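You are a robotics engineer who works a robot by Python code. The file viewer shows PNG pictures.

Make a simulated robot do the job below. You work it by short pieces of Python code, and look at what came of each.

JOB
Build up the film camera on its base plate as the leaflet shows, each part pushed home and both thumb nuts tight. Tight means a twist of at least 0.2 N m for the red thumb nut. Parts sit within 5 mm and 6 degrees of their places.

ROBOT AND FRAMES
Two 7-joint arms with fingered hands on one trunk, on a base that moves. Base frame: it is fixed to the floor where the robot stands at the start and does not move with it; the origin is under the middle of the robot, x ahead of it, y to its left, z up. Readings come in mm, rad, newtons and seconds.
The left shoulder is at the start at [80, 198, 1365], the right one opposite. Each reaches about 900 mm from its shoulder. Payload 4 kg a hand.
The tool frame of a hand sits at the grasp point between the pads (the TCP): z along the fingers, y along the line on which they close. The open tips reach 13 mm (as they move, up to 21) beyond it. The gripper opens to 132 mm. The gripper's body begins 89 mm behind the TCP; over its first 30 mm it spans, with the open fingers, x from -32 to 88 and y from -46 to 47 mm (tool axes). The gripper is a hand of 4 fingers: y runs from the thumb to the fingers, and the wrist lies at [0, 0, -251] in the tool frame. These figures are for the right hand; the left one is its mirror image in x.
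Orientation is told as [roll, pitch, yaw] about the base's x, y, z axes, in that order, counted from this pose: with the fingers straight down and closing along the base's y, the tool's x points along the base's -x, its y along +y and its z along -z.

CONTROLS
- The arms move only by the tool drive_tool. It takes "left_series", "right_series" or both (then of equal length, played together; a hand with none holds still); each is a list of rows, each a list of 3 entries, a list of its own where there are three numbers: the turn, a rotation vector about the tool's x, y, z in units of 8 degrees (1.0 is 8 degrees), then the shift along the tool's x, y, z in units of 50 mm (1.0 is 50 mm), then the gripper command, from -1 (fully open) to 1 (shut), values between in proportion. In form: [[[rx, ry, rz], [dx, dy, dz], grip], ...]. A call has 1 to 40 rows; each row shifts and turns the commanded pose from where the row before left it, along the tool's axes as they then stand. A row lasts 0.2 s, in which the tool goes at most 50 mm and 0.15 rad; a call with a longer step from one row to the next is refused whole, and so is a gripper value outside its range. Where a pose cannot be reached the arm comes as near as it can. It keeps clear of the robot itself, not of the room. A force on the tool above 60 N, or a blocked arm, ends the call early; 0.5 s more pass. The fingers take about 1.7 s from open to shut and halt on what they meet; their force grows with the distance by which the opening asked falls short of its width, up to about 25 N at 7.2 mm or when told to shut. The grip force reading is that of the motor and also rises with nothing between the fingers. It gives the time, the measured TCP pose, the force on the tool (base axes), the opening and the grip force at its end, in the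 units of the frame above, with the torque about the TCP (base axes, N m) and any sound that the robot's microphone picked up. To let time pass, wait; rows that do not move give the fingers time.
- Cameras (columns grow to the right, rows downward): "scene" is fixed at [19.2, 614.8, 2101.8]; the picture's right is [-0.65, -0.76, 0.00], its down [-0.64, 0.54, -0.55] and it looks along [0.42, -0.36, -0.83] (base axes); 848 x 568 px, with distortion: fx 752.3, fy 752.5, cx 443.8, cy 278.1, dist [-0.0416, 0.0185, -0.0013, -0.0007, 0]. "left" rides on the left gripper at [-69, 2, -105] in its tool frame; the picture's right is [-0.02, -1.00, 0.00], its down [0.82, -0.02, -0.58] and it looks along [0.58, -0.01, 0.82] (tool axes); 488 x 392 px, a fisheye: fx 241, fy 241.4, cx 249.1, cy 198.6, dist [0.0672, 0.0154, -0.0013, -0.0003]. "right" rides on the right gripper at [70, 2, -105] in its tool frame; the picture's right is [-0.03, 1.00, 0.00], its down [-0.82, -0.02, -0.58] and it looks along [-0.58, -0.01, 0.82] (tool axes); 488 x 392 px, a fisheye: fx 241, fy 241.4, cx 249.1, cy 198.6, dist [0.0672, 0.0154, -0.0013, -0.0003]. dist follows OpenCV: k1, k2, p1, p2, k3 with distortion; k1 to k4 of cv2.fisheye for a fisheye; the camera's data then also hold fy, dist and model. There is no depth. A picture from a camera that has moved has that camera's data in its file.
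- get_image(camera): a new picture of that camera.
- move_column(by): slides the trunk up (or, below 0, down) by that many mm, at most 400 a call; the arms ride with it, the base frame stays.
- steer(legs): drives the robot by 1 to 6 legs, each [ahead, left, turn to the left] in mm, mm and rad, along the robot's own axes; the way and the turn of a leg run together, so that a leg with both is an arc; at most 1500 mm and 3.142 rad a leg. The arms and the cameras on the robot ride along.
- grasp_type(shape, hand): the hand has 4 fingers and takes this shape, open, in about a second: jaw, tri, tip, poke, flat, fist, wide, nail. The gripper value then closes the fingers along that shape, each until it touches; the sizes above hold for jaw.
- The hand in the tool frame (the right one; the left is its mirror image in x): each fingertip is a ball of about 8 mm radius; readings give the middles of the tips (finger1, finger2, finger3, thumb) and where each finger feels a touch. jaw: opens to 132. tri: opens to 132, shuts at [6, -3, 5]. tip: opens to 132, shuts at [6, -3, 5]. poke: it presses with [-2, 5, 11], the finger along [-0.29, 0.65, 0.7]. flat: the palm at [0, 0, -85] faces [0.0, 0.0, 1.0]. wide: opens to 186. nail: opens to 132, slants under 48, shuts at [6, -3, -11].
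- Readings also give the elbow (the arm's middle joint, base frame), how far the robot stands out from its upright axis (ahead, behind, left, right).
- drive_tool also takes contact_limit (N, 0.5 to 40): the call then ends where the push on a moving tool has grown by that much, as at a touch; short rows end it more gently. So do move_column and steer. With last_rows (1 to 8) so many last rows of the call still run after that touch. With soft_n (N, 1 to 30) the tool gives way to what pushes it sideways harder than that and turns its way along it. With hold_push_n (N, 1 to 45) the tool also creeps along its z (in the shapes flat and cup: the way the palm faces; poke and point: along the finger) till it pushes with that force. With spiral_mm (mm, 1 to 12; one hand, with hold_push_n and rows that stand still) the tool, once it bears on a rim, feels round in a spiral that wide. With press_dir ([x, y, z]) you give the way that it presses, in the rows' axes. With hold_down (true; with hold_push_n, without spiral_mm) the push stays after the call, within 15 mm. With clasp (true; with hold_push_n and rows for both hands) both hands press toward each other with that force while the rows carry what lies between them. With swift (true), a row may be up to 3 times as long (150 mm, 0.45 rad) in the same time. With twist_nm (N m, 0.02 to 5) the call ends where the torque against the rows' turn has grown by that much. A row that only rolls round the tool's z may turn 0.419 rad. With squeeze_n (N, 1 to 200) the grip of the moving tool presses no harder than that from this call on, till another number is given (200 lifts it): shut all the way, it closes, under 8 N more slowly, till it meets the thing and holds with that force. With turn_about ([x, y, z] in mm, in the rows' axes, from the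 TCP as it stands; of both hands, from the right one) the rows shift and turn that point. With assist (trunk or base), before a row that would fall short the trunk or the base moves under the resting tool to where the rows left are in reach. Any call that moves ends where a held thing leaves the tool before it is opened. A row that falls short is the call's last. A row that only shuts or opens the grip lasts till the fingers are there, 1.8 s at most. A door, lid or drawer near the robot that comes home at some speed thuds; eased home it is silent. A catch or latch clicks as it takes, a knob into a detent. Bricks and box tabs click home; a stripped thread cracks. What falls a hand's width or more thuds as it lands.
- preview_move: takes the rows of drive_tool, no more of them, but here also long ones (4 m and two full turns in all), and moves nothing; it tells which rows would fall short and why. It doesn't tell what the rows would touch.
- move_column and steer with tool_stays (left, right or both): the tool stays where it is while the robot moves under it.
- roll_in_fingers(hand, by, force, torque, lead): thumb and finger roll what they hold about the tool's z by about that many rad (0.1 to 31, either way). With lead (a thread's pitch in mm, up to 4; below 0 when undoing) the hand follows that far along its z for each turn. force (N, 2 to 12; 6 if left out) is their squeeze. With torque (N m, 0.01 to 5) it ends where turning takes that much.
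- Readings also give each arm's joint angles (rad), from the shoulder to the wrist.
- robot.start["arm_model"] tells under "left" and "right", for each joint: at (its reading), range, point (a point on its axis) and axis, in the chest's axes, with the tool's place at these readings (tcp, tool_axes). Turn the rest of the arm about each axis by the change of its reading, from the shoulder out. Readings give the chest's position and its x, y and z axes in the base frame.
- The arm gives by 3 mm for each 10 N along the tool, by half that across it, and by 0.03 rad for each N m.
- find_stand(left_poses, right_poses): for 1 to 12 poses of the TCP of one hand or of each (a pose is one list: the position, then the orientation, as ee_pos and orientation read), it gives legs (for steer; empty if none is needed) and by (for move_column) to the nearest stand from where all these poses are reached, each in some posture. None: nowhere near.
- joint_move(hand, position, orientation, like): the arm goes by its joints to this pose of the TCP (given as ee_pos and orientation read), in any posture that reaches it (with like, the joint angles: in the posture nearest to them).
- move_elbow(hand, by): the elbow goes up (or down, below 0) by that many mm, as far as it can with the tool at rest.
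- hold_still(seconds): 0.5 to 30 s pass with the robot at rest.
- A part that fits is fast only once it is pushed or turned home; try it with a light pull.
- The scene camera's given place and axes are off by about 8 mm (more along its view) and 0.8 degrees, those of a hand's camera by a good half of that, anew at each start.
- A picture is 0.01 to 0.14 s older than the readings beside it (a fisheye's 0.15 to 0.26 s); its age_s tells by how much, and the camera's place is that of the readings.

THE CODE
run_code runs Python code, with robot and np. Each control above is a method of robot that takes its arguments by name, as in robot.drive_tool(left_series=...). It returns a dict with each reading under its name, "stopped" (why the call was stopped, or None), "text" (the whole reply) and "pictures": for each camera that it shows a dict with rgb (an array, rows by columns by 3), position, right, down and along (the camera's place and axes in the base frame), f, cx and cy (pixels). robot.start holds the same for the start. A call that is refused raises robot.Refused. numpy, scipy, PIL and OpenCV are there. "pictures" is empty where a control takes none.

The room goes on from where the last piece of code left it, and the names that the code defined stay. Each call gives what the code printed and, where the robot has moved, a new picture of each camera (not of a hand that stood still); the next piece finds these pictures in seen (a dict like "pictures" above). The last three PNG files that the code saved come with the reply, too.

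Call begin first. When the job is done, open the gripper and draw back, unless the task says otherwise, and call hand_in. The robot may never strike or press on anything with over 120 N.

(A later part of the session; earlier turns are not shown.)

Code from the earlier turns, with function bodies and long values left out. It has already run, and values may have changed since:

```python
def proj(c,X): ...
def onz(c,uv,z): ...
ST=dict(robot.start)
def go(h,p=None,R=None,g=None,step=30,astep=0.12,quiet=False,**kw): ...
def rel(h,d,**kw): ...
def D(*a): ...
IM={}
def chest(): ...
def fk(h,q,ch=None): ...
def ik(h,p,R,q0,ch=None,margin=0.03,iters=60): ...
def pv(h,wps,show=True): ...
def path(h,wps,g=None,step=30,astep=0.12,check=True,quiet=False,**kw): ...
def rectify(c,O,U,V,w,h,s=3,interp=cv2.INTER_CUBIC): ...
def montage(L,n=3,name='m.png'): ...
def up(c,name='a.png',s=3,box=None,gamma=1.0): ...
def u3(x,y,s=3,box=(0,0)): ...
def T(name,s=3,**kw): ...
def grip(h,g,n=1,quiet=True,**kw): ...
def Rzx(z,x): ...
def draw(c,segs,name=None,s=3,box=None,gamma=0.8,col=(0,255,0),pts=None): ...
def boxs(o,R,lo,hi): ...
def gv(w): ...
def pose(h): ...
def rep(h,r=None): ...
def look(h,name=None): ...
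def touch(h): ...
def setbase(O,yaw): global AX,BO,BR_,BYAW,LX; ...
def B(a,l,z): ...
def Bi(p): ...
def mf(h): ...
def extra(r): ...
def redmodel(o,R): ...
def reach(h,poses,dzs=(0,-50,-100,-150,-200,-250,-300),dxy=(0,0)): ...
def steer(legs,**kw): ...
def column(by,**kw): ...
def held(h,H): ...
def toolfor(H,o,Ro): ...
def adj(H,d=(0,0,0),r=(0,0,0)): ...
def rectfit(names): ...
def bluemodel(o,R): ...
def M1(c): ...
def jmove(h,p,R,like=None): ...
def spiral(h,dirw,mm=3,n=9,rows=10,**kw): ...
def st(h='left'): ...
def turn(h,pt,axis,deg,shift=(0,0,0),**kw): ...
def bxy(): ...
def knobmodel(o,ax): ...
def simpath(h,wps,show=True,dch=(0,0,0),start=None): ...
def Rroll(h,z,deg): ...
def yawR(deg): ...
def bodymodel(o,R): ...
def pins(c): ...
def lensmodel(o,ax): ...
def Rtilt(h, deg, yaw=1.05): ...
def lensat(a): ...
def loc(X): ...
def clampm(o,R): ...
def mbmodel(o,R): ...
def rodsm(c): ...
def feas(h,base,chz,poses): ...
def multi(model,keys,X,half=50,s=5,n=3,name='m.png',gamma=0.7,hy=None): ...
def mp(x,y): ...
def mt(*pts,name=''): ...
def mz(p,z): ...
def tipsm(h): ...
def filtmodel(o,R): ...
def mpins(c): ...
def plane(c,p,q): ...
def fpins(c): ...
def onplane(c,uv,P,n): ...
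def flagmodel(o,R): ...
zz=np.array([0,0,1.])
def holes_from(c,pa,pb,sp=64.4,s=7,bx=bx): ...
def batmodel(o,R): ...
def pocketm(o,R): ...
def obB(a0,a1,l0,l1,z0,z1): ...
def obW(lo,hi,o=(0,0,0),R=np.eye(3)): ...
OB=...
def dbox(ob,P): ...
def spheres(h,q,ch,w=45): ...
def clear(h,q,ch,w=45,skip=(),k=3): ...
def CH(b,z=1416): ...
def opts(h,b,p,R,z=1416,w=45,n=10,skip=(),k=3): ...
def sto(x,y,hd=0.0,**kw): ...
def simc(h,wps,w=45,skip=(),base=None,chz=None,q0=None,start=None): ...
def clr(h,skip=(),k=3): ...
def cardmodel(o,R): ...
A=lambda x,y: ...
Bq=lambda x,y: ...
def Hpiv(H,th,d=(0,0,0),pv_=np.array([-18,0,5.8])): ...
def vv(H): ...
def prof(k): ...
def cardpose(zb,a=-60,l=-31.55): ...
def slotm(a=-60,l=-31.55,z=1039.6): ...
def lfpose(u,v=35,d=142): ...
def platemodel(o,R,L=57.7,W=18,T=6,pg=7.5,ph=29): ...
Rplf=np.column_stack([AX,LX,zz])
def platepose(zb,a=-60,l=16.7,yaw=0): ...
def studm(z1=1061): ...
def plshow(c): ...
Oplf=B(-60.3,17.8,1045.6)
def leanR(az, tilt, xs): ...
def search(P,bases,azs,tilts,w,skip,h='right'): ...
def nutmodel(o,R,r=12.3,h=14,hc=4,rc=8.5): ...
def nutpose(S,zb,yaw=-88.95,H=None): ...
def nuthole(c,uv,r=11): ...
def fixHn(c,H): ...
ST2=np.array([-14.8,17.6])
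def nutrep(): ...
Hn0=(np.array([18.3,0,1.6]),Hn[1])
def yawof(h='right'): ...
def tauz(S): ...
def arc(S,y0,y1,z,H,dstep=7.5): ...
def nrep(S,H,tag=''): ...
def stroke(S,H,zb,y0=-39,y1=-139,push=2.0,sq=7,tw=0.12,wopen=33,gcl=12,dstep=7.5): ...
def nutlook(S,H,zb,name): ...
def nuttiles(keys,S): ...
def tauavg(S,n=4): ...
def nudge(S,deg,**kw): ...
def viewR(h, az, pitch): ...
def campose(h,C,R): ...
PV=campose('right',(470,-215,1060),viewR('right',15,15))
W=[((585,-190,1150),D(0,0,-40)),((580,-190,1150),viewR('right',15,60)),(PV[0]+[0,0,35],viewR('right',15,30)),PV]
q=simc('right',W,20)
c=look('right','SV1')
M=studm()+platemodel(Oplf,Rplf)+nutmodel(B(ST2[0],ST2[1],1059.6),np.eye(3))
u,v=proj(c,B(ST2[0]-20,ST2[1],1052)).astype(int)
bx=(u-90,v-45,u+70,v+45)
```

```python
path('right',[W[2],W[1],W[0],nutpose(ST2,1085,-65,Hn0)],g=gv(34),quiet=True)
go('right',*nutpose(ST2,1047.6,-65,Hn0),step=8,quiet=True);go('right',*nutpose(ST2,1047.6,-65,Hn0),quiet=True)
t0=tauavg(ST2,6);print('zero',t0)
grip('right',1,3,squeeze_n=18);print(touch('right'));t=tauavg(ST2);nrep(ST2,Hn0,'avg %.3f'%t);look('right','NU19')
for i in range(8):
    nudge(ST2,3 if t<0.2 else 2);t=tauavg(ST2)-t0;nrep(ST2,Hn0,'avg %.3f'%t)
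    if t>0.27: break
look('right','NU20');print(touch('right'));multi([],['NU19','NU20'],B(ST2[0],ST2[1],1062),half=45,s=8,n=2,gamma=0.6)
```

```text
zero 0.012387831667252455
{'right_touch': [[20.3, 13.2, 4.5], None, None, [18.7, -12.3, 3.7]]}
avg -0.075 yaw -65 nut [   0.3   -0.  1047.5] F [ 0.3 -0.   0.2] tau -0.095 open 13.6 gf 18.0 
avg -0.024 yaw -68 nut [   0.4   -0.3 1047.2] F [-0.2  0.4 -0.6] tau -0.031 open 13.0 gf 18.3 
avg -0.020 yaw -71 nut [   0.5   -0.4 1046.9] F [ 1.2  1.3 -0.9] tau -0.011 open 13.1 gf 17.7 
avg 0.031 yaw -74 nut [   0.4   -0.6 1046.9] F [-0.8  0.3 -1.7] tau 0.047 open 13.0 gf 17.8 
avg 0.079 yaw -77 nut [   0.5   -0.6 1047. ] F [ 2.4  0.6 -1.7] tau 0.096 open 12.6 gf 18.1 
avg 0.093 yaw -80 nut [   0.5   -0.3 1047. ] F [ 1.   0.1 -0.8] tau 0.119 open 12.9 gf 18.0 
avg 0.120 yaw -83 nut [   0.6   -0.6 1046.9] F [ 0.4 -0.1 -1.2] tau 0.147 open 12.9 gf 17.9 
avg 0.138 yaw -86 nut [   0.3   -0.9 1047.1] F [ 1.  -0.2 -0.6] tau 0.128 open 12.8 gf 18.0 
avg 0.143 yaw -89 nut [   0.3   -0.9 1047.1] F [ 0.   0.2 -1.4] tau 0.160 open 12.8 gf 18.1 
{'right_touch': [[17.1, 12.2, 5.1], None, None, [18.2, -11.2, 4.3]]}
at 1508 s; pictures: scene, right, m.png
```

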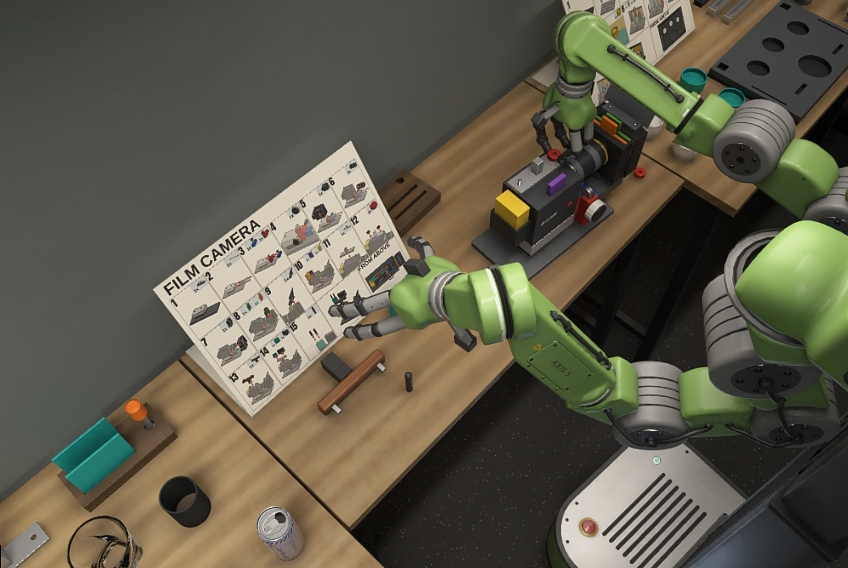

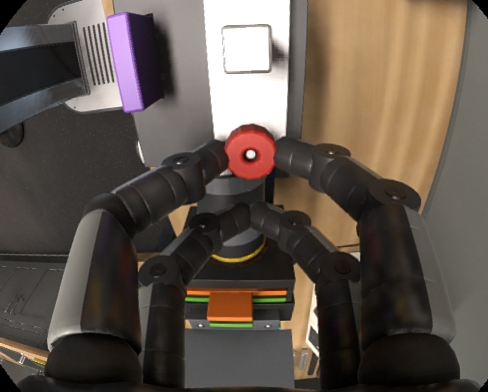

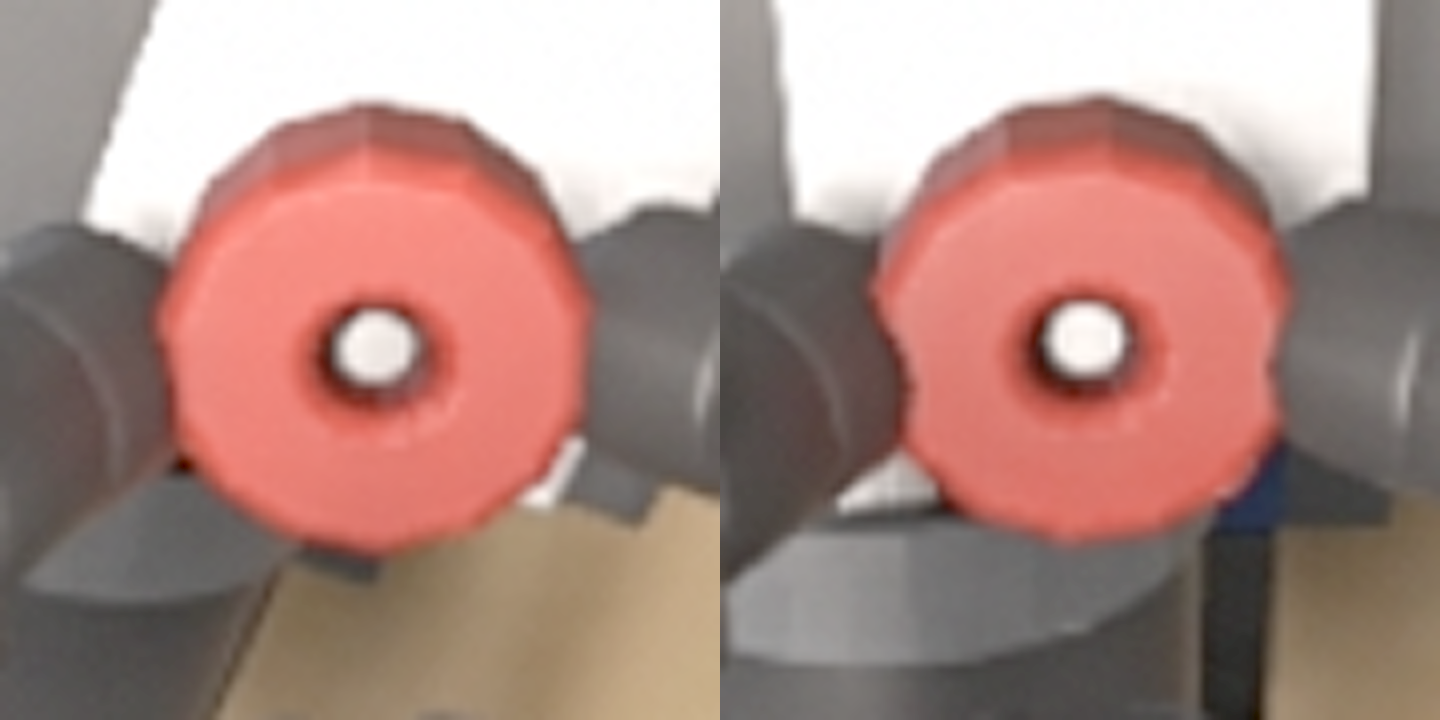

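```python
def nutrect(c,S,z=1061.5):
    return rectify(c,B(S[0]-16,S[1]-16,z),LX,AX,32,32,12)
print(np.array(ST['right_fingertips']))
T_=[nutrect(IM['NU19'],ST2),nutrect(IM['NU20'],ST2)]
for i in range(4):
    nudge(ST2,4);t=tauavg(ST2)-t0;nrep(ST2,Hn0,'avg %.3f'%t);print(np.array(ST['right_fingertips'])[[0,3]].tolist(),touch('right'))
    T_.append(nutrect(look('right','NV%d'%i),ST2))
    if t>0.27: break
montage([up(a,None,1,None,0.7) for a in T_],3)
```

```text
[[ 17.7  17.    5.5]
 [-18.4   3.5   3.8]
 [-18.3  -6.    3.6]
 [ 18.4 -15.5   4.4]]
avg 0.167 yaw -93 nut [   0.4   -0.9 1047. ] F [-0.1  0.4  0. ] tau 0.167 open 13.3 gf 17.3 
[[17.7, 17.0, 5.5], [18.4, -15.5, 4.4]] {'right_touch': [[18.4, 12.5, 4.6], None, None, [17.5, -10.9, 4.1]]}
avg 0.144 yaw -97 nut [   0.4   -1.  1047.1] F [ 0.5  2.  -0.5] tau 0.143 open 12.9 gf 18.4 
[[17.7, 17.0, 5.5], [18.4, -15.5, 4.4]] {'right_touch': [[18.7, 11.2, 5.1], None, None, [18.1, -11.2, 3.7]]}
avg 0.189 yaw -101 nut [   0.4   -1.  1047.1] F [ 0.5  1.1 -1.8] tau 0.174 open 12.8 gf 17.9 
[[17.7, 17.0, 5.5], [18.4, -15.5, 4.4]] {'right_touch': [[17.9, 12.0, 5.4], None, None, [18.3, -11.5, 4.4]]}
avg 0.166 yaw -105 nut [   0.8   -1.3 1047.2] F [ 0.3 -1.6 -0.4] tau 0.175 open 12.8 gf 17.9 
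[[17.7, 17.0, 5.5], [18.4, -15.5, 4.4]] {'right_touch': [[18.0, 12.1, 4.1], None, None, [17.7, -11.0, 4.4]]}
at 1522 s; pictures: scene, right, m.png
```

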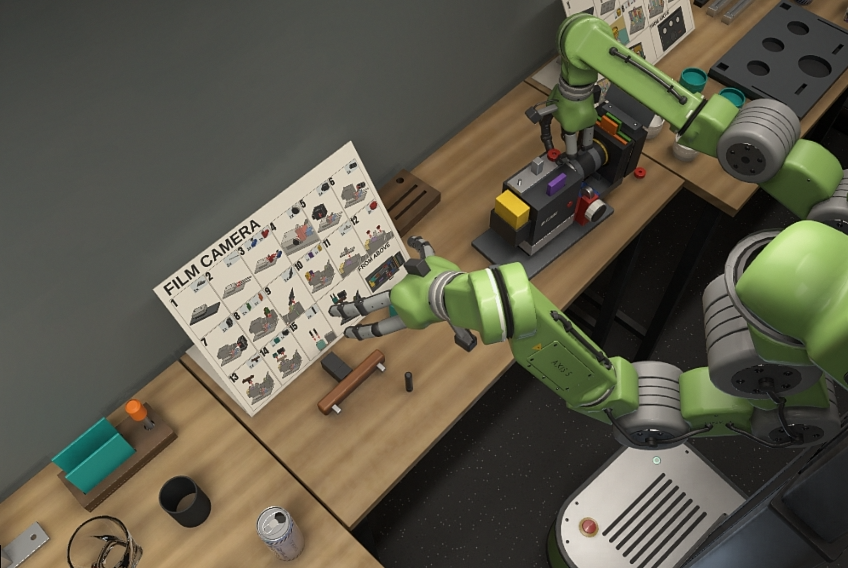

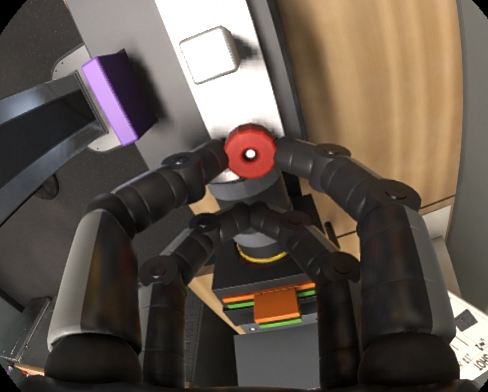

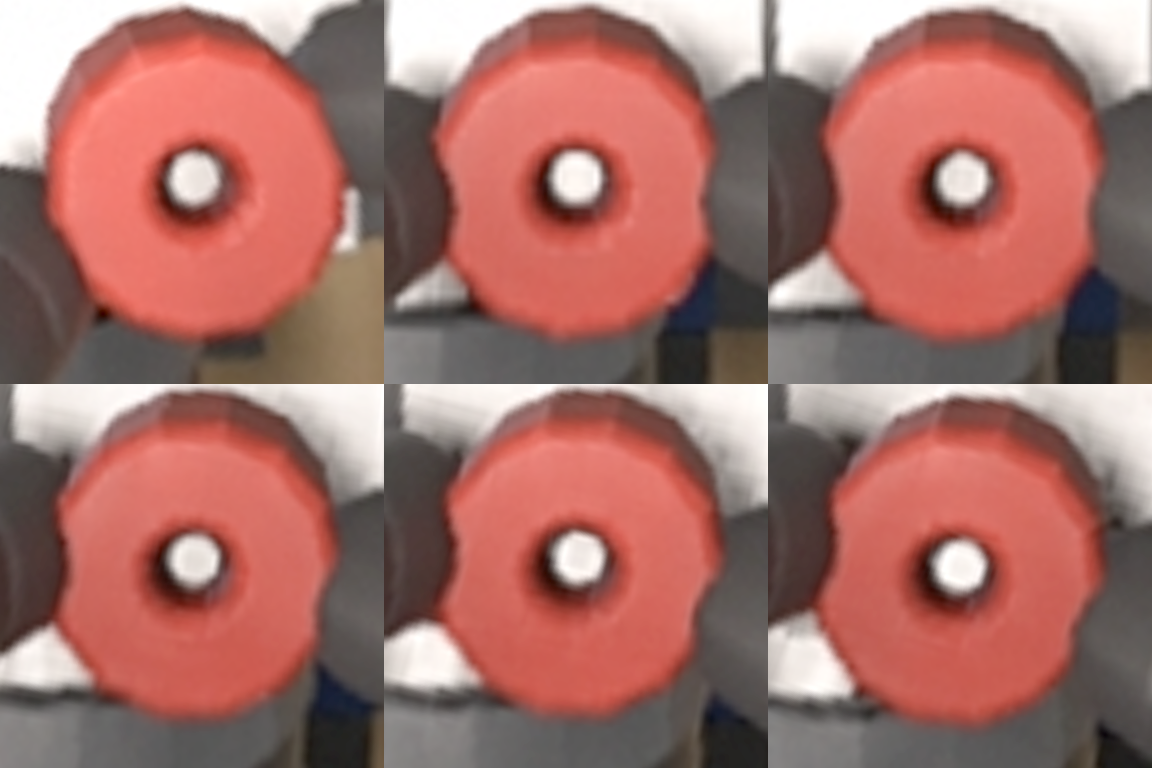

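```python
T_=[]
for i in range(5):
    nudge(ST2,6);t=tauavg(ST2,6)-t0;nrep(ST2,Hn0,'avg %.3f'%t)
    T_.append(nutrect(look('right','NV%d'%i),ST2))
    if t>0.27: break
montage([up(a,None,1,None,0.7) for a in T_],3)
```

```text
avg 0.209 yaw -111 nut [   0.7   -1.2 1047.4] F [ 3.7 -0.1 -1.8] tau 0.187 open 12.7 gf 18.3 
avg 0.187 yaw -117 nut [  -0.1   -1.1 1048.2] F [1.6 0.3 0.2] tau 0.213 open 12.7 gf 18.0 
avg 0.207 yaw -123 nut [  -0.3   -1.2 1047.6] F [-0.1 -1.5 -2.1] tau 0.175 open 12.7 gf 17.8 
avg 0.245 yaw -129 nut [  -0.6   -1.3 1047.7] F [ 2.8 -0.2 -2.7] tau 0.241 open 13.1 gf 18.4 
avg 0.244 yaw -135 nut [  -0.6   -0.9 1047.6] F [ 2.2 -1.1 -0.3] tau 0.252 open 13.1 gf 18.6
at 1546 s; pictures: scene, right, m.png
```

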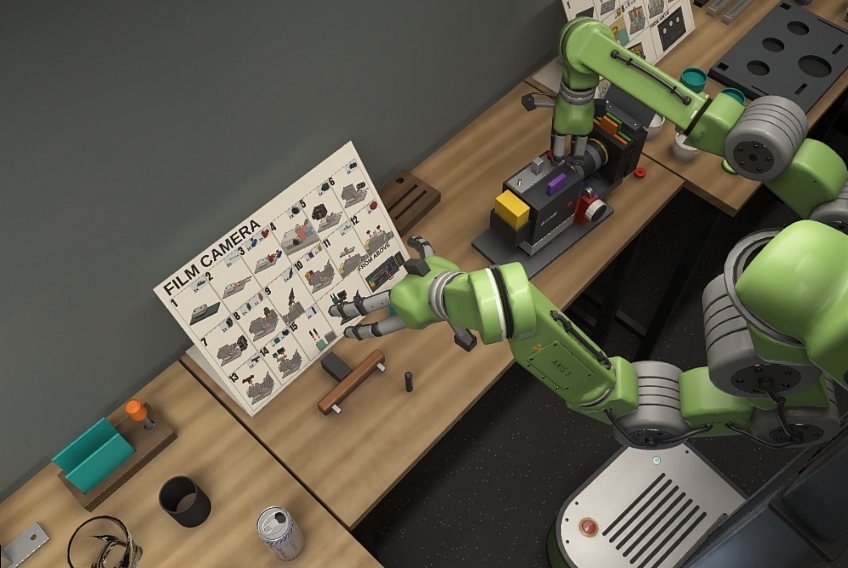

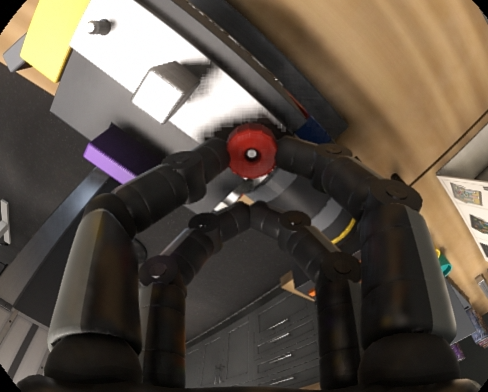

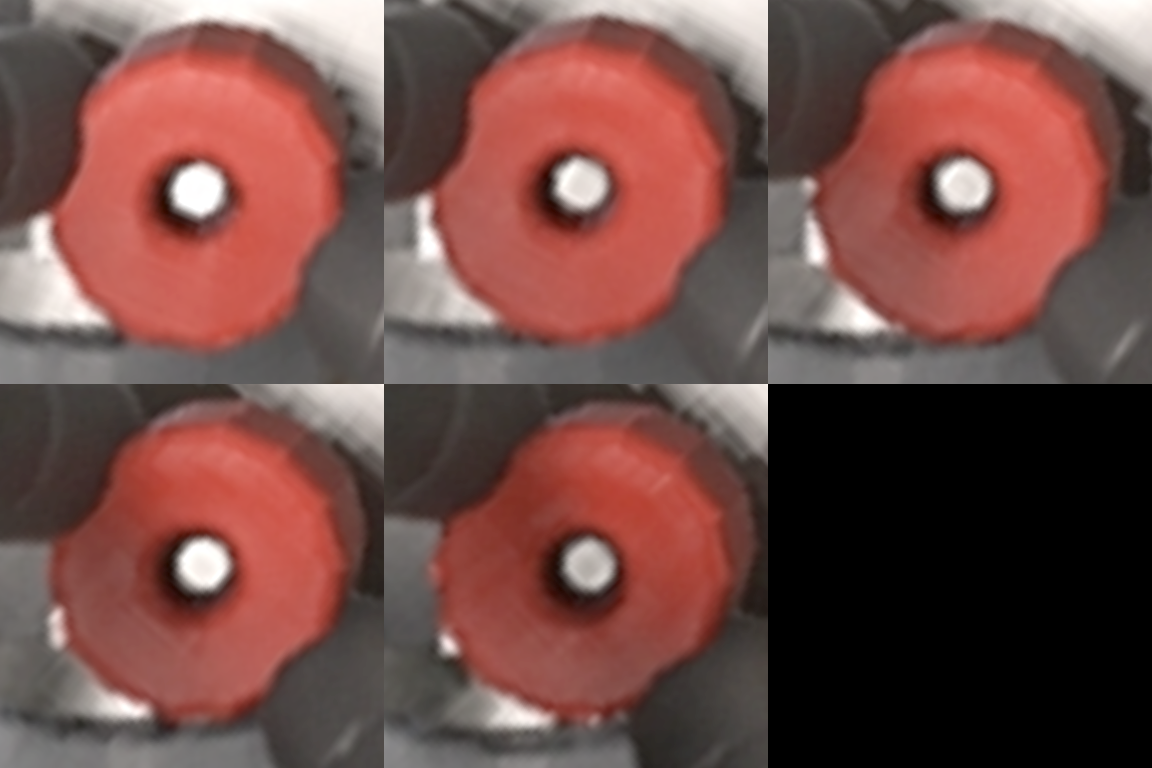

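```python
def regrip(S,H,zb,yaw=-60,sq=18):
    nudge(S,-2);grip('right',gv(33),2);path('right',arc(S,yawof(),yaw,zb+14+H[0][2],H,8),astep=0.145,check=False,quiet=True);go('right',*nutpose(S,zb,yaw,H),quiet=True)
    grip('right',1,3,squeeze_n=sq);nrep(S,H,'grip')
regrip(ST2,Hn0,1047.6);T_=[nutrect(look('right','NV'),ST2)]
for i in range(8):
    nudge(ST2,6);t=tauavg(ST2,5)-t0;nrep(ST2,Hn0,'avg %.3f'%t)
    T_.append(nutrect(look('right','NV%d'%i),ST2))
    if t>0.29: break
montage([up(a,None,1,None,0.7) for a in T_],3)
```

```text
grip yaw -60 nut [  -0.4   -0.  1047.1] F [0.1 0.  0.1] tau -0.039 open 15.9 gf 3.5 
avg -0.015 yaw -66 nut [  -0.6   -0.2 1046.6] F [0.5 0.2 0.4] tau -0.000 open 13.2 gf 18.0 
avg 0.063 yaw -72 nut [  -0.4   -0.4 1046.4] F [0.3 1.5 0.1] tau 0.083 open 12.8 gf 18.1 
avg 0.137 yaw -78 nut [  -0.7   -0.3 1046.1] F [ 2.8 -0.2  0. ] tau 0.158 open 12.5 gf 18.0 
avg 0.207 yaw -84 nut [  -0.1   -0.3 1046.2] F [ 0.8 -0.2 -0.8] tau 0.204 open 12.7 gf 18.1 
avg 0.254 yaw -90 nut [   0.1   -0.4 1046.3] F [ 1.3 -0.6  0. ] tau 0.274 open 12.6 gf 18.4 
avg 0.248 yaw -96 nut [  -0.    -0.7 1046.4] F [-0.5 -0.6 -0.2] tau 0.262 open 12.9 gf 18.4 
avg 0.280 yaw -102 nut [   0.2   -0.6 1046.1] F [-3.3 -0.7 -0.3] tau 0.273 open 13.6 gf 18.1 
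avg 0.314 yaw -108 nut [   0.1   -0.8 1046.2] F [-1.7 -0.3 -0.8] tau 0.342 open 13.0 gf 17.9
at 1586 s; pictures: scene, right, m.png
```

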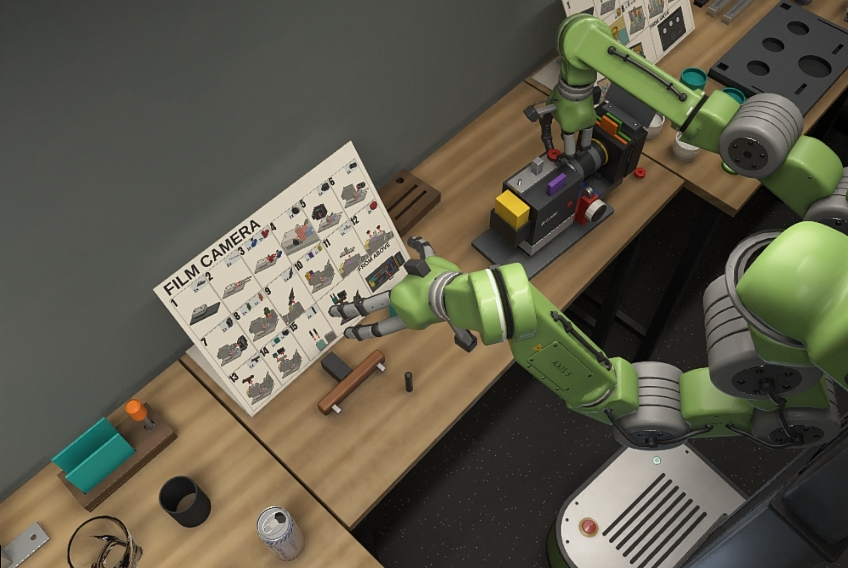

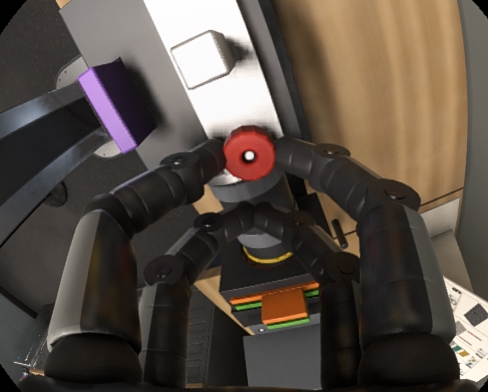

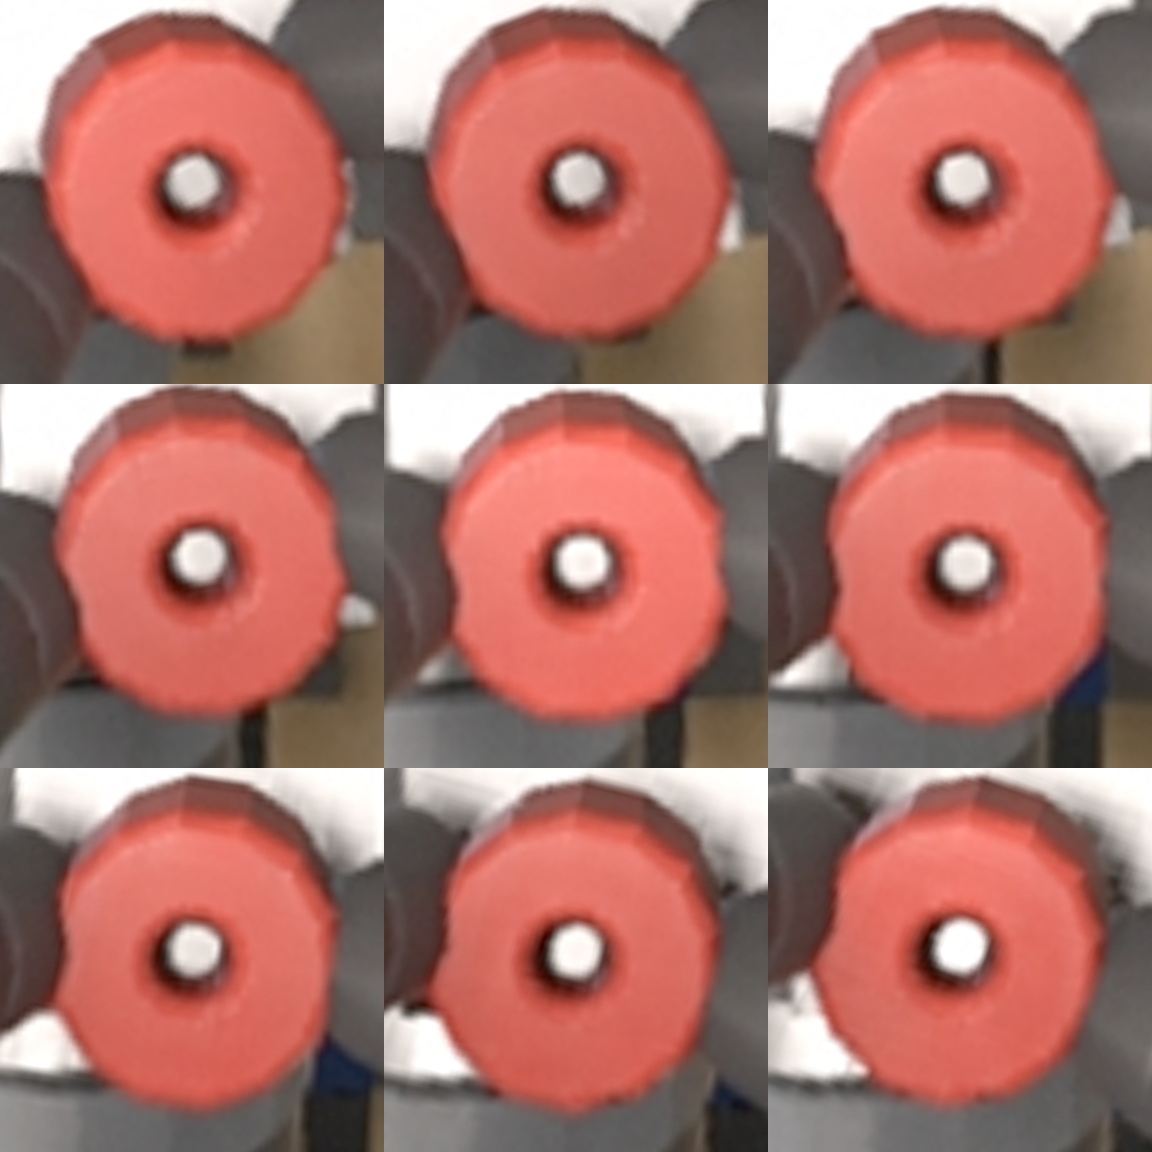

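```python
nudge(ST2,-6);grip('right',gv(34),2,squeeze_n=200);go('right',*nutpose(ST2,1110,-89,Hn0),step=12,quiet=True)
go('right',(520,-230,1150),D(0,0,-30),quiet=True)
sto(-20,-300);clr('left');clr('right')
Rk=leanR(200,30,1)
W=[((480,-450,1120),Rk),((470,-460,980),Rk)];simc('right',W,34)
```

```text
>> right hand out of reach, approached as far as the arm can: row 9 (row 9: joint 3, 6 at its end (1 is at the shoulder); short by 5.0 mm and 0.035 rad)
base [-22.7, -304.3, -0.009] chest [-20.4, -304.2, 1398.6] stop None
left t 1595.2 p [ 459.1  101.5 1243.3] z [0.752, 0.092, -0.652] x [0.649, 0.07, 0.758] F [0.3 0.3 0.3] T [ 0.01 -0.01  0.  ] open 130.6 gf 0.0 stop None
right t 1595.2 p [ 503.3 -436.8 1148.4] z [0.006, 0.001, -1.0] x [-0.835, 0.55, -0.004] F [-0.3 -0.6  0.9] T [-0.01 -0.01 -0.02] open 34.4 gf 0.1 stop None
left [ 0.74 -0.58  1.52  1.54  1.18 -2.11 -1.22] [(202, 'bat', 'f-18tip'), (213, 'body', 'f-18tip'), (216, 'bat', 'f-18')]
right [-0.15  0.01  1.69  0.38  1.3  -2.86  0.45] [(43, 'flag', 'f+18tip'), (49, 'flag', 'f+18'), (55, 'flag', 'f-18tip')]
[-0.04 -0.29  0.95  1.79  1.17 -2.52 -0.78] err 4.7 m6 2.52 [(40, 'flag', 'f+18tip'), (44, 'flag', 'f+18'), (46, 'flag', 'f-18tip')]
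[-0.01 -0.29  0.44  1.94  0.81 -1.95 -1.24] err 0.0 m6 1.95 [(50, 'cups', 'f+18tip'), (53, 'flag', 'f-18tip'), (55, 'flag', 'f-18')]
at 1595 s; pictures: scene, right, left
```

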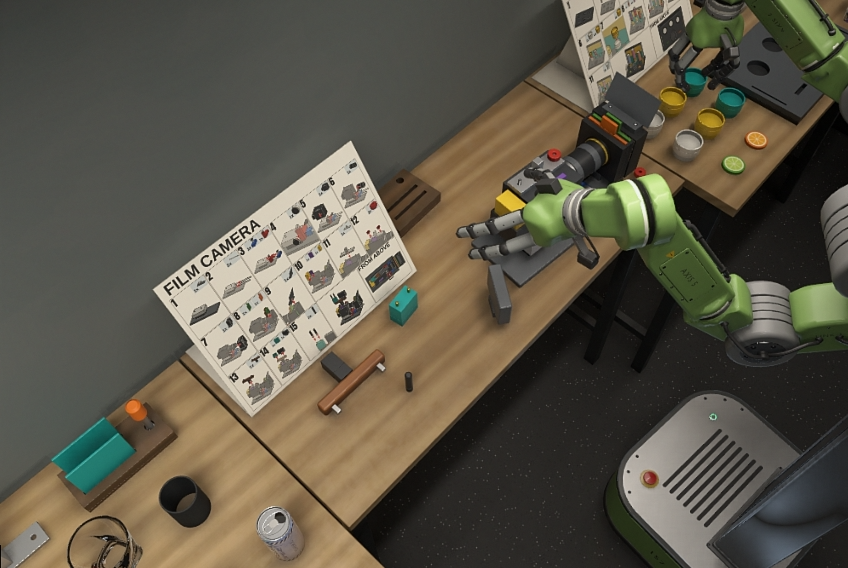

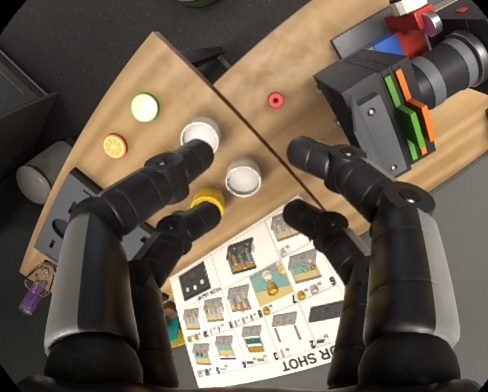

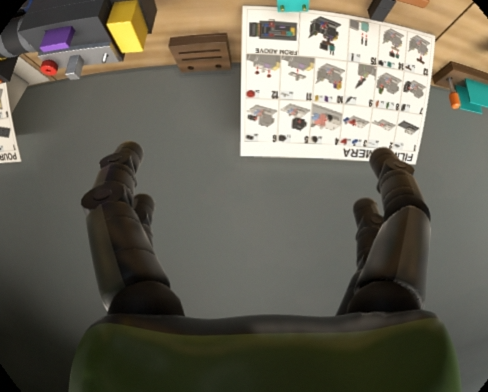

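```python
look('right','NW0')
W=[((500,-455,1100),Rk),((500,-460,985),Rk)];path('right',W,quiet=True);c=look('right','NW1');clr('right')
def obm(*names): 
    S=[]
    for n in names: o,R,lo,hi=OB[n];S+=boxs(o,R,lo,hi)
    return S
draw(c,obm('rods','mb')+nutmodel(np.array([540.7,-413.7,875]),np.eye(3)),'a.png',3,None,0.6);up(IM['NW0'],'b.png',3,None,0.6)
```

```text
right [ 0.   -0.43  0.87  1.57  0.75 -1.82 -1.32] [(52, 'flag', 'f-18'), (55, 'cups', 'f+18tip'), (63, 'mb', 'f-18')]
at 1599 s; pictures: scene, right, a.png, b.png
```

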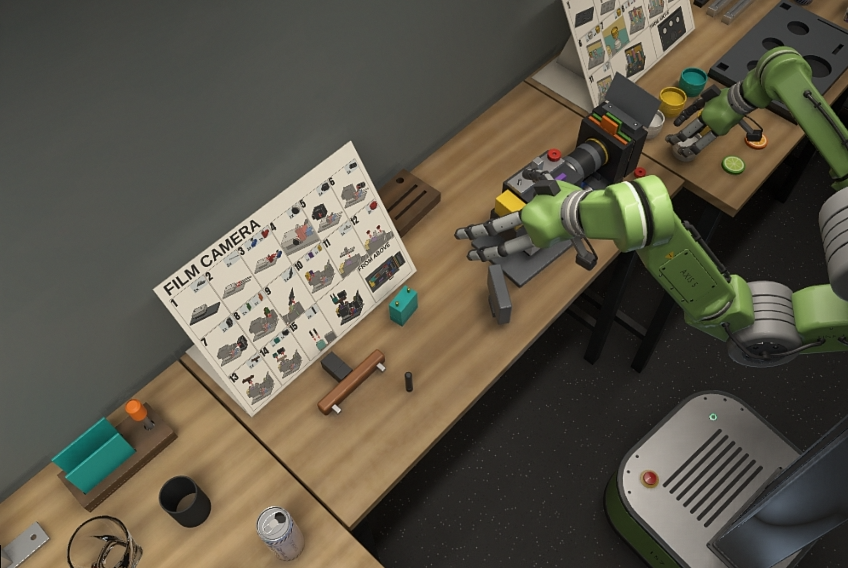

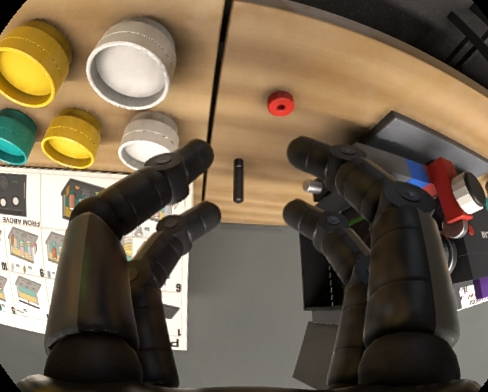

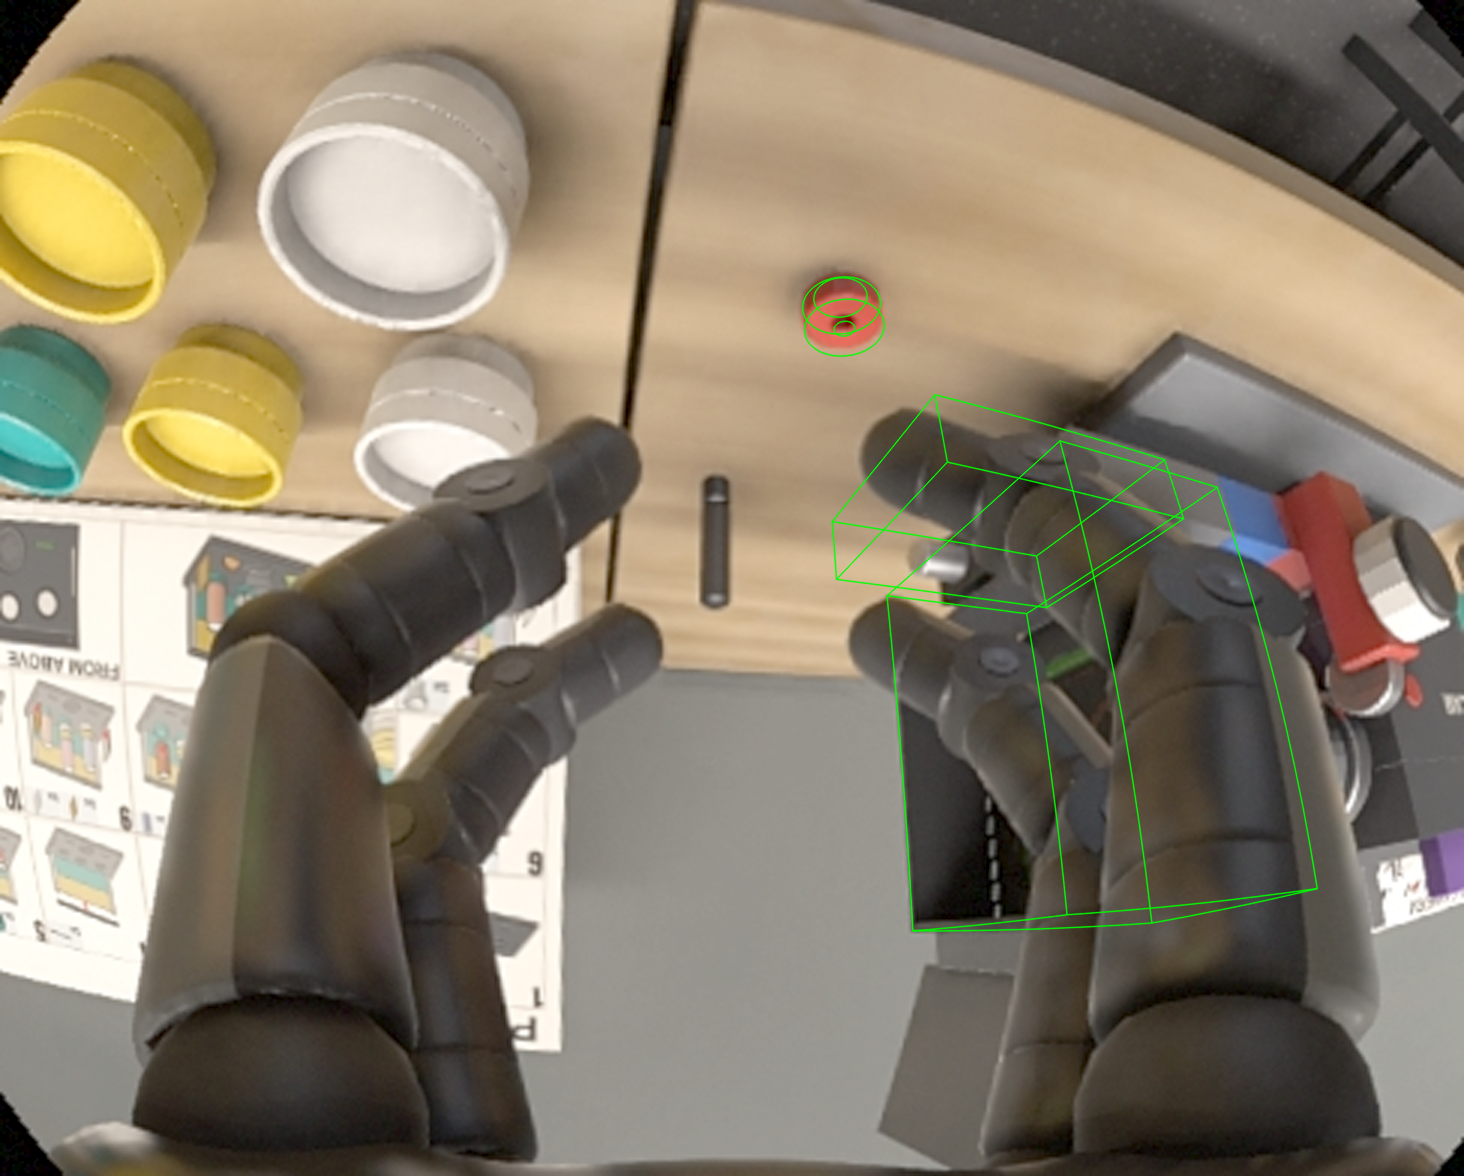

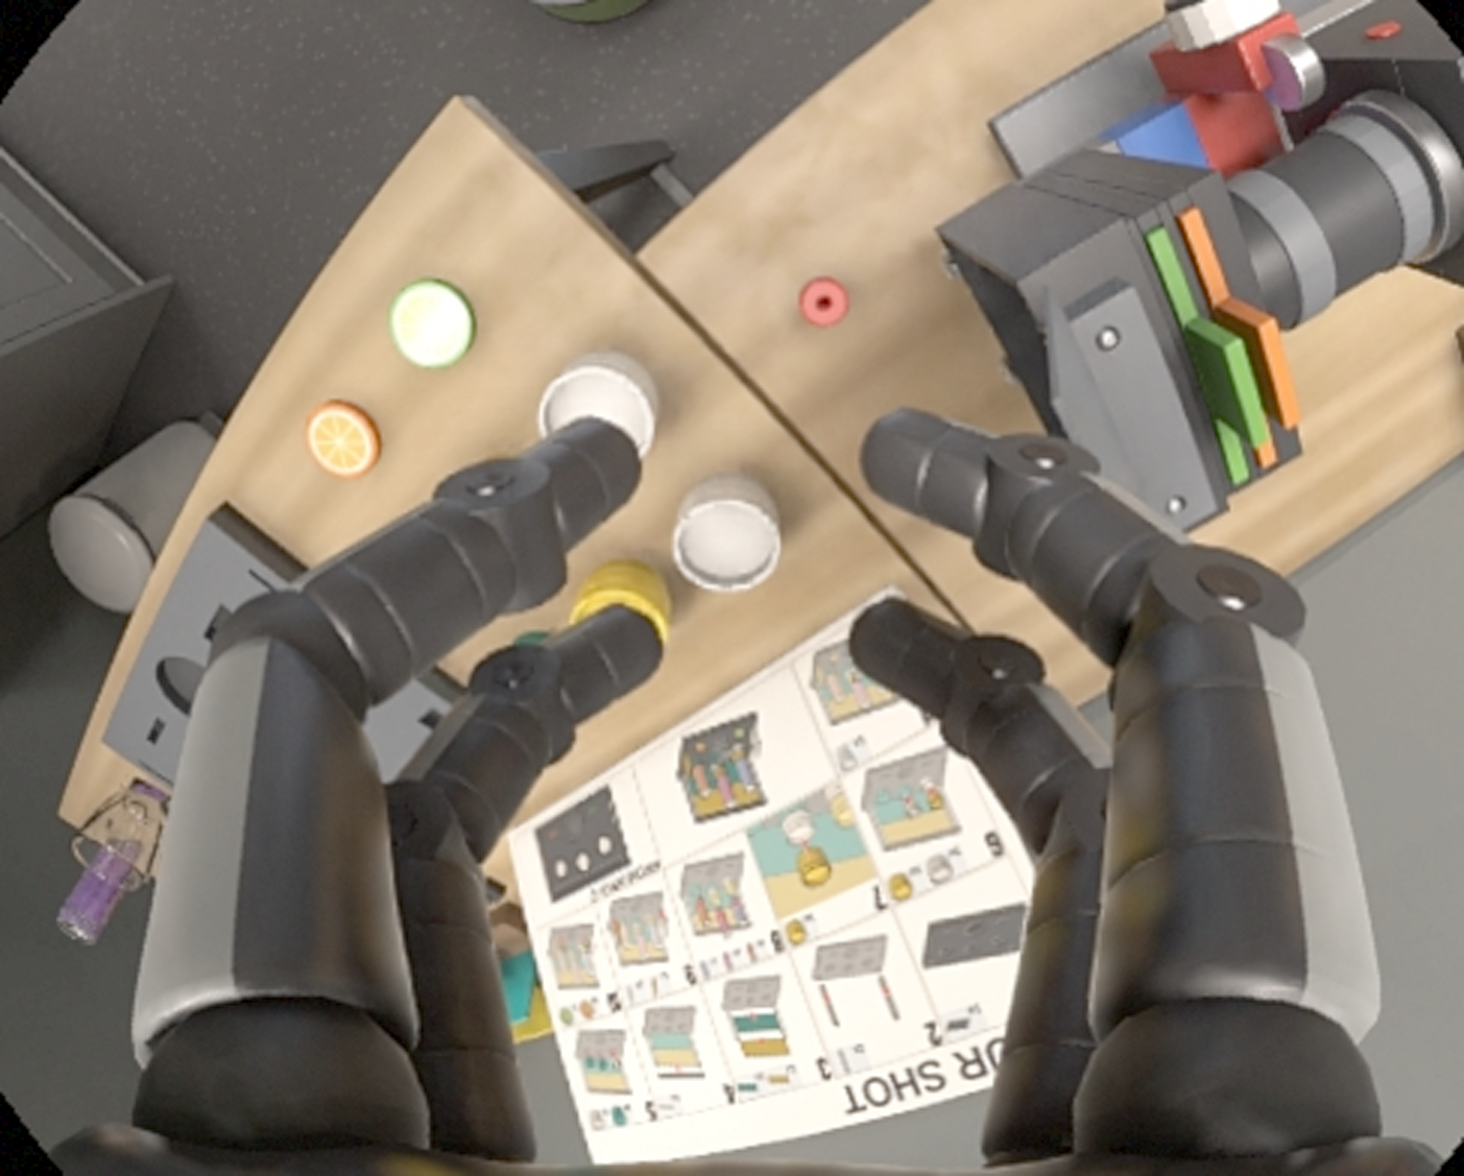

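```python
cu1=T('cup1',NW1=(388,225),NW0=(597,415));cu2=T('cup2',NW1=(445,460),NW0=(727,540));nn=T('nut',NW1=(843,327),NW0=(823,302))
print(Bi(onplane(IM['NW1'],u3(915,562),B(0,30,0),LX)),onz(IM['NW1'],u3(716,485),861),np.linalg.norm(onz(IM['NW1'],u3(260,205),cu1[2])-cu1))
OB['rods']=obB(100,172,-40,40,890,920);OB['cups']=obW((450,-800,860),(720,-565,912))
for n,cu in(('cup1',cu1),('cup2',cu2)): OB[n]=obW((cu[0]-33,cu[1]-33,860),(cu[0]+33,cu[1]+33,cu[2]+3))
N2=np.array([540.7,-413.9,870.]);b=bxy()[:2]
out=[]
for az in(215,230,245,260,275,290):
    for t in(15,25,35):
        R=leanR(az,t,-1);p=N2-R@[-18,0,5];q,e_,a=ik('right',p,R,np.array([0,0.1,0.8,0.7,0.8,-1.7,1]),chest(),0.1)
        if e_<1: out.append((clear('right',q,chest(),34,('table','nut2'),2),az,t,np.round(q,1).tolist()))
for o in sorted(out,key=lambda o:-o[0][0][0])[:6]: print(o)
```

```text
cup1 [ 513.7 -539.5  901.1] e 0.5
cup2 [ 614.4 -529.9  897.3] e 0.4
nut [ 537.6 -415.5  877.9] e 0.2
[170.82  30.   913.61] [ 657.87 -420.48  861.  ] 31.17833850548657
([(20, 'rods', 'f+18tip'), (24, 'flag', 'cam')], 260, 35, [0.1, 0.1, 0.8, 0.7, 1.2, -1.8, 0.6])
([(17, 'rods', 'f+18tip'), (24, 'flag', 'cam')], 275, 35, [0.1, 0.3, 0.7, 0.5, 1.2, -1.9, 0.4])
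([(12, 'rods', 'f+18tip'), (18, 'mb', 'f+18')], 245, 35, [0.1, -0.1, 0.8, 0.8, 1.1, -1.6, 0.8])
([(12, 'rods', 'f+18tip'), (17, 'rods', 'f+18')], 290, 35, [0.1, 0.5, 0.5, 0.4, 1.2, -2.0, 0.2])
([(9, 'rods', 'f+18tip'), (13, 'mb', 'f+18')], 230, 35, [0.0, -0.2, 0.9, 0.9, 0.9, -1.4, 1.0])
([(6, 'mb', 'f+18'), (7, 'rods', 'f+18')], 215, 35, [-0.0, -0.3, 0.9, 1.0, 0.7, -1.3, 1.3])
at 1599 s; pictures: none, as the robot has not moved
```

```python
Rn=leanR(260,35,-1);On=np.array([540.5,-413.9,875.2]);pn=On-[0,0,4.9]-Rn@[-18,0,5.3]
W=[((490,-485,990),leanR(200,5,1)),((490,-485,990),Rn),(pn-Rn[:,2]*70,Rn),(pn-Rn[:,2]*28,Rn)]
simc('right',W+[(pn,Rn)],36,('table','nut2'));path('right',W,g=gv(36),quiet=True);go('right',*W[-1]);c=look('right','NW2');clr('right',('table','nut2'))
multi(nutmodel(On,np.eye(3)),['NW1','NW2'],On,half=40,s=8,n=2)
```

```text
[-0.03 -0.2   1.07  1.1   0.96 -2.43 -0.95] err 0.0 m6 2.05 [(52, 'flag', 'f-18'), (64, 'cup1', 'f+18tip'), (65, 'mb', 'f-18')]
[ 0.29 -0.29  1.47  0.48  1.34 -2.12  0.68] err 0.0 m6 2.12 [(57, 'flag', 'f-18'), (62, 'cup1', 'f-18tip'), (64, 'flag', 'f+18')]
[ 0.17 -0.06  1.19  0.42  1.22 -1.89  0.59] err 0.0 m6 1.89 [(43, 'cup2', 'f-18'), (45, 'cup2', 'f-18tip'), (47, 'cup1', 'f-18')]
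[ 0.12 -0.01  1.07  0.42  1.16 -1.77  0.53] err 0.0 m6 1.77 [(29, 'flag', 'cam'), (32, 'cup2', 'f-18'), (32, 'mb', 'f+18tip')]
[ 0.08  0.03  0.99  0.41  1.13 -1.68  0.49] err 0.0 m6 1.68 [(21, 'rods', 'f+18tip'), (24, 'flag', 'cam'), (27, 'mb', 'f+18')]
right t 1605.9 p [ 539.6 -418.4  908. ] z [0.101, 0.565, -0.819] x [0.142, 0.807, 0.574] F [ 0.2  0.2 -0.3] T [-0.01 -0.01  0.  ] open 35.8 gf 0.1 stop None
right [ 0.12 -0.02  1.08  0.4   1.16 -1.75  0.51] [(30, 'flag', 'cam'), (32, 'cup2', 'f-18'), (34, 'mb', 'f+18tip')]
at 1606 s; pictures: scene, right, m.png
```

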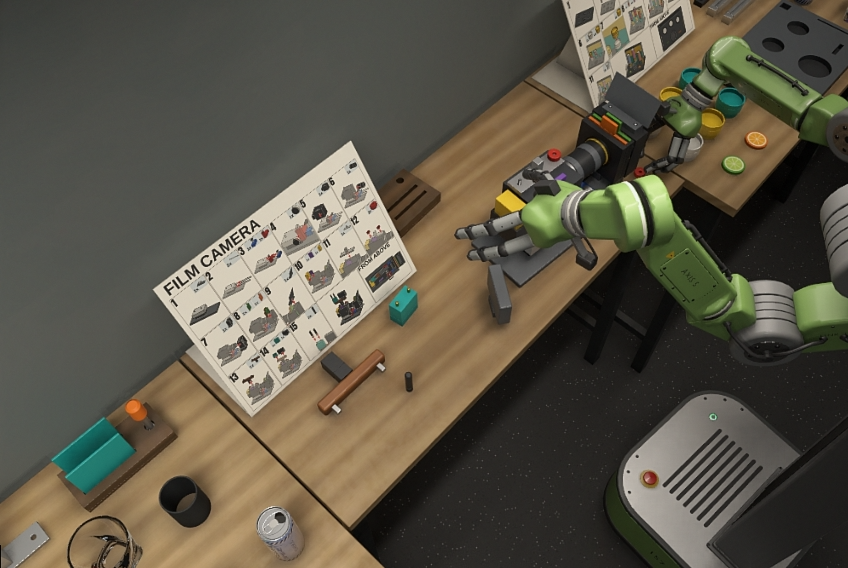

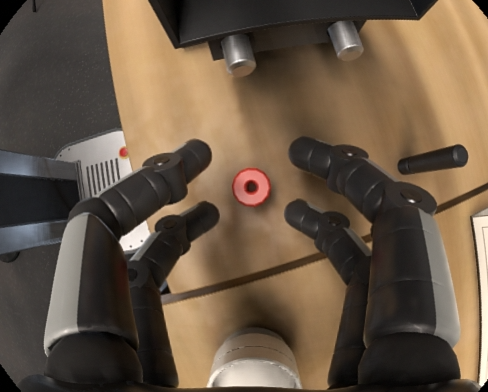

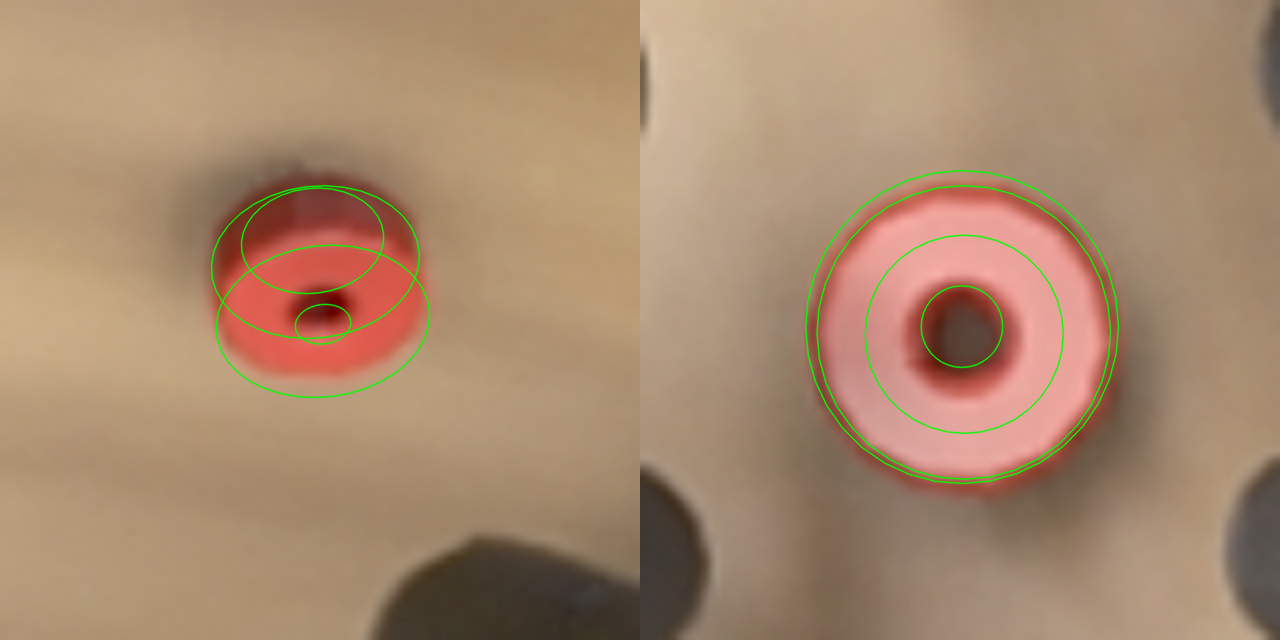

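```python
On=onz(*mp(964,337),874.3);print(On);pn=On-[0,0,4.6]-Rn@[-18,0,5.3]
go('right',pn-Rn[:,2]*10,Rn,step=8,quiet=True);go('right',pn,Rn,step=2.5,contact_limit=2.5);go('right',pn,Rn,quiet=True);mf('right')
c=look('right','NW3');a1=draw(c,nutmodel(On,np.eye(3)),None,6,(200,165,300,265),0.7)
grip('right',gv(17),3,squeeze_n=7);grip('right',gv(12),3);rep('right');print(touch('right'))
c=look('right','NW4');p,R=pose('right');Hn=(R.T@(On-p),R.T@np.eye(3));print(Hn[0]);a2=draw(c,nutmodel(On,np.eye(3)),None,6,(200,165,300,265),0.7)
rel('right',[0,-5,15],step=5);c=look('right','NW5');a3=draw(c,nutmodel(*held('right',Hn)),None,6,(200,165,300,265),0.7);montage([a1,a2,a3],3);print(touch('right'))
```

```text
[ 540.53 -414.74  874.3 ]
right t 1608.7 p [ 542.7 -403.2  884.7] z [0.1, 0.565, -0.819] x [0.142, 0.807, 0.574] F [-0.1 -0.6  0.9] T [0.   0.04 0.02] open 36.0 gf 0.0 stop None
meanF [0.31 0.31 2.25] T [-0.02 -0.01 -0.03] B [217.2 -36.6 884.7]
right t 1612.8 p [ 542.7 -403.3  884.8] z [0.1, 0.564, -0.82] x [0.141, 0.807, 0.573] F [-1.6  0.3  3.4] T [-0.03  0.06 -0.01] open 13.9 gf 6.8 stop None
{'right_touch': [None, [-17.7, 11.9, 6.2], [-19.5, -13.2, 8.2], None]}
[-15.63  -0.29   2.03]
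right t 1614.6 p [ 543.  -408.7  899.3] z [0.101, 0.564, -0.82] x [0.141, 0.808, 0.572] F [ 0.7 -0.6 -0.2] T [0.03 0.02 0.01] open 12.5 gf 0.0 stop None
{'right_touch': [None, [-18.1, 11.3, 6.0], [-18.7, -12.7, 5.3], None]}
at 1615 s; pictures: scene, right, m.png
```

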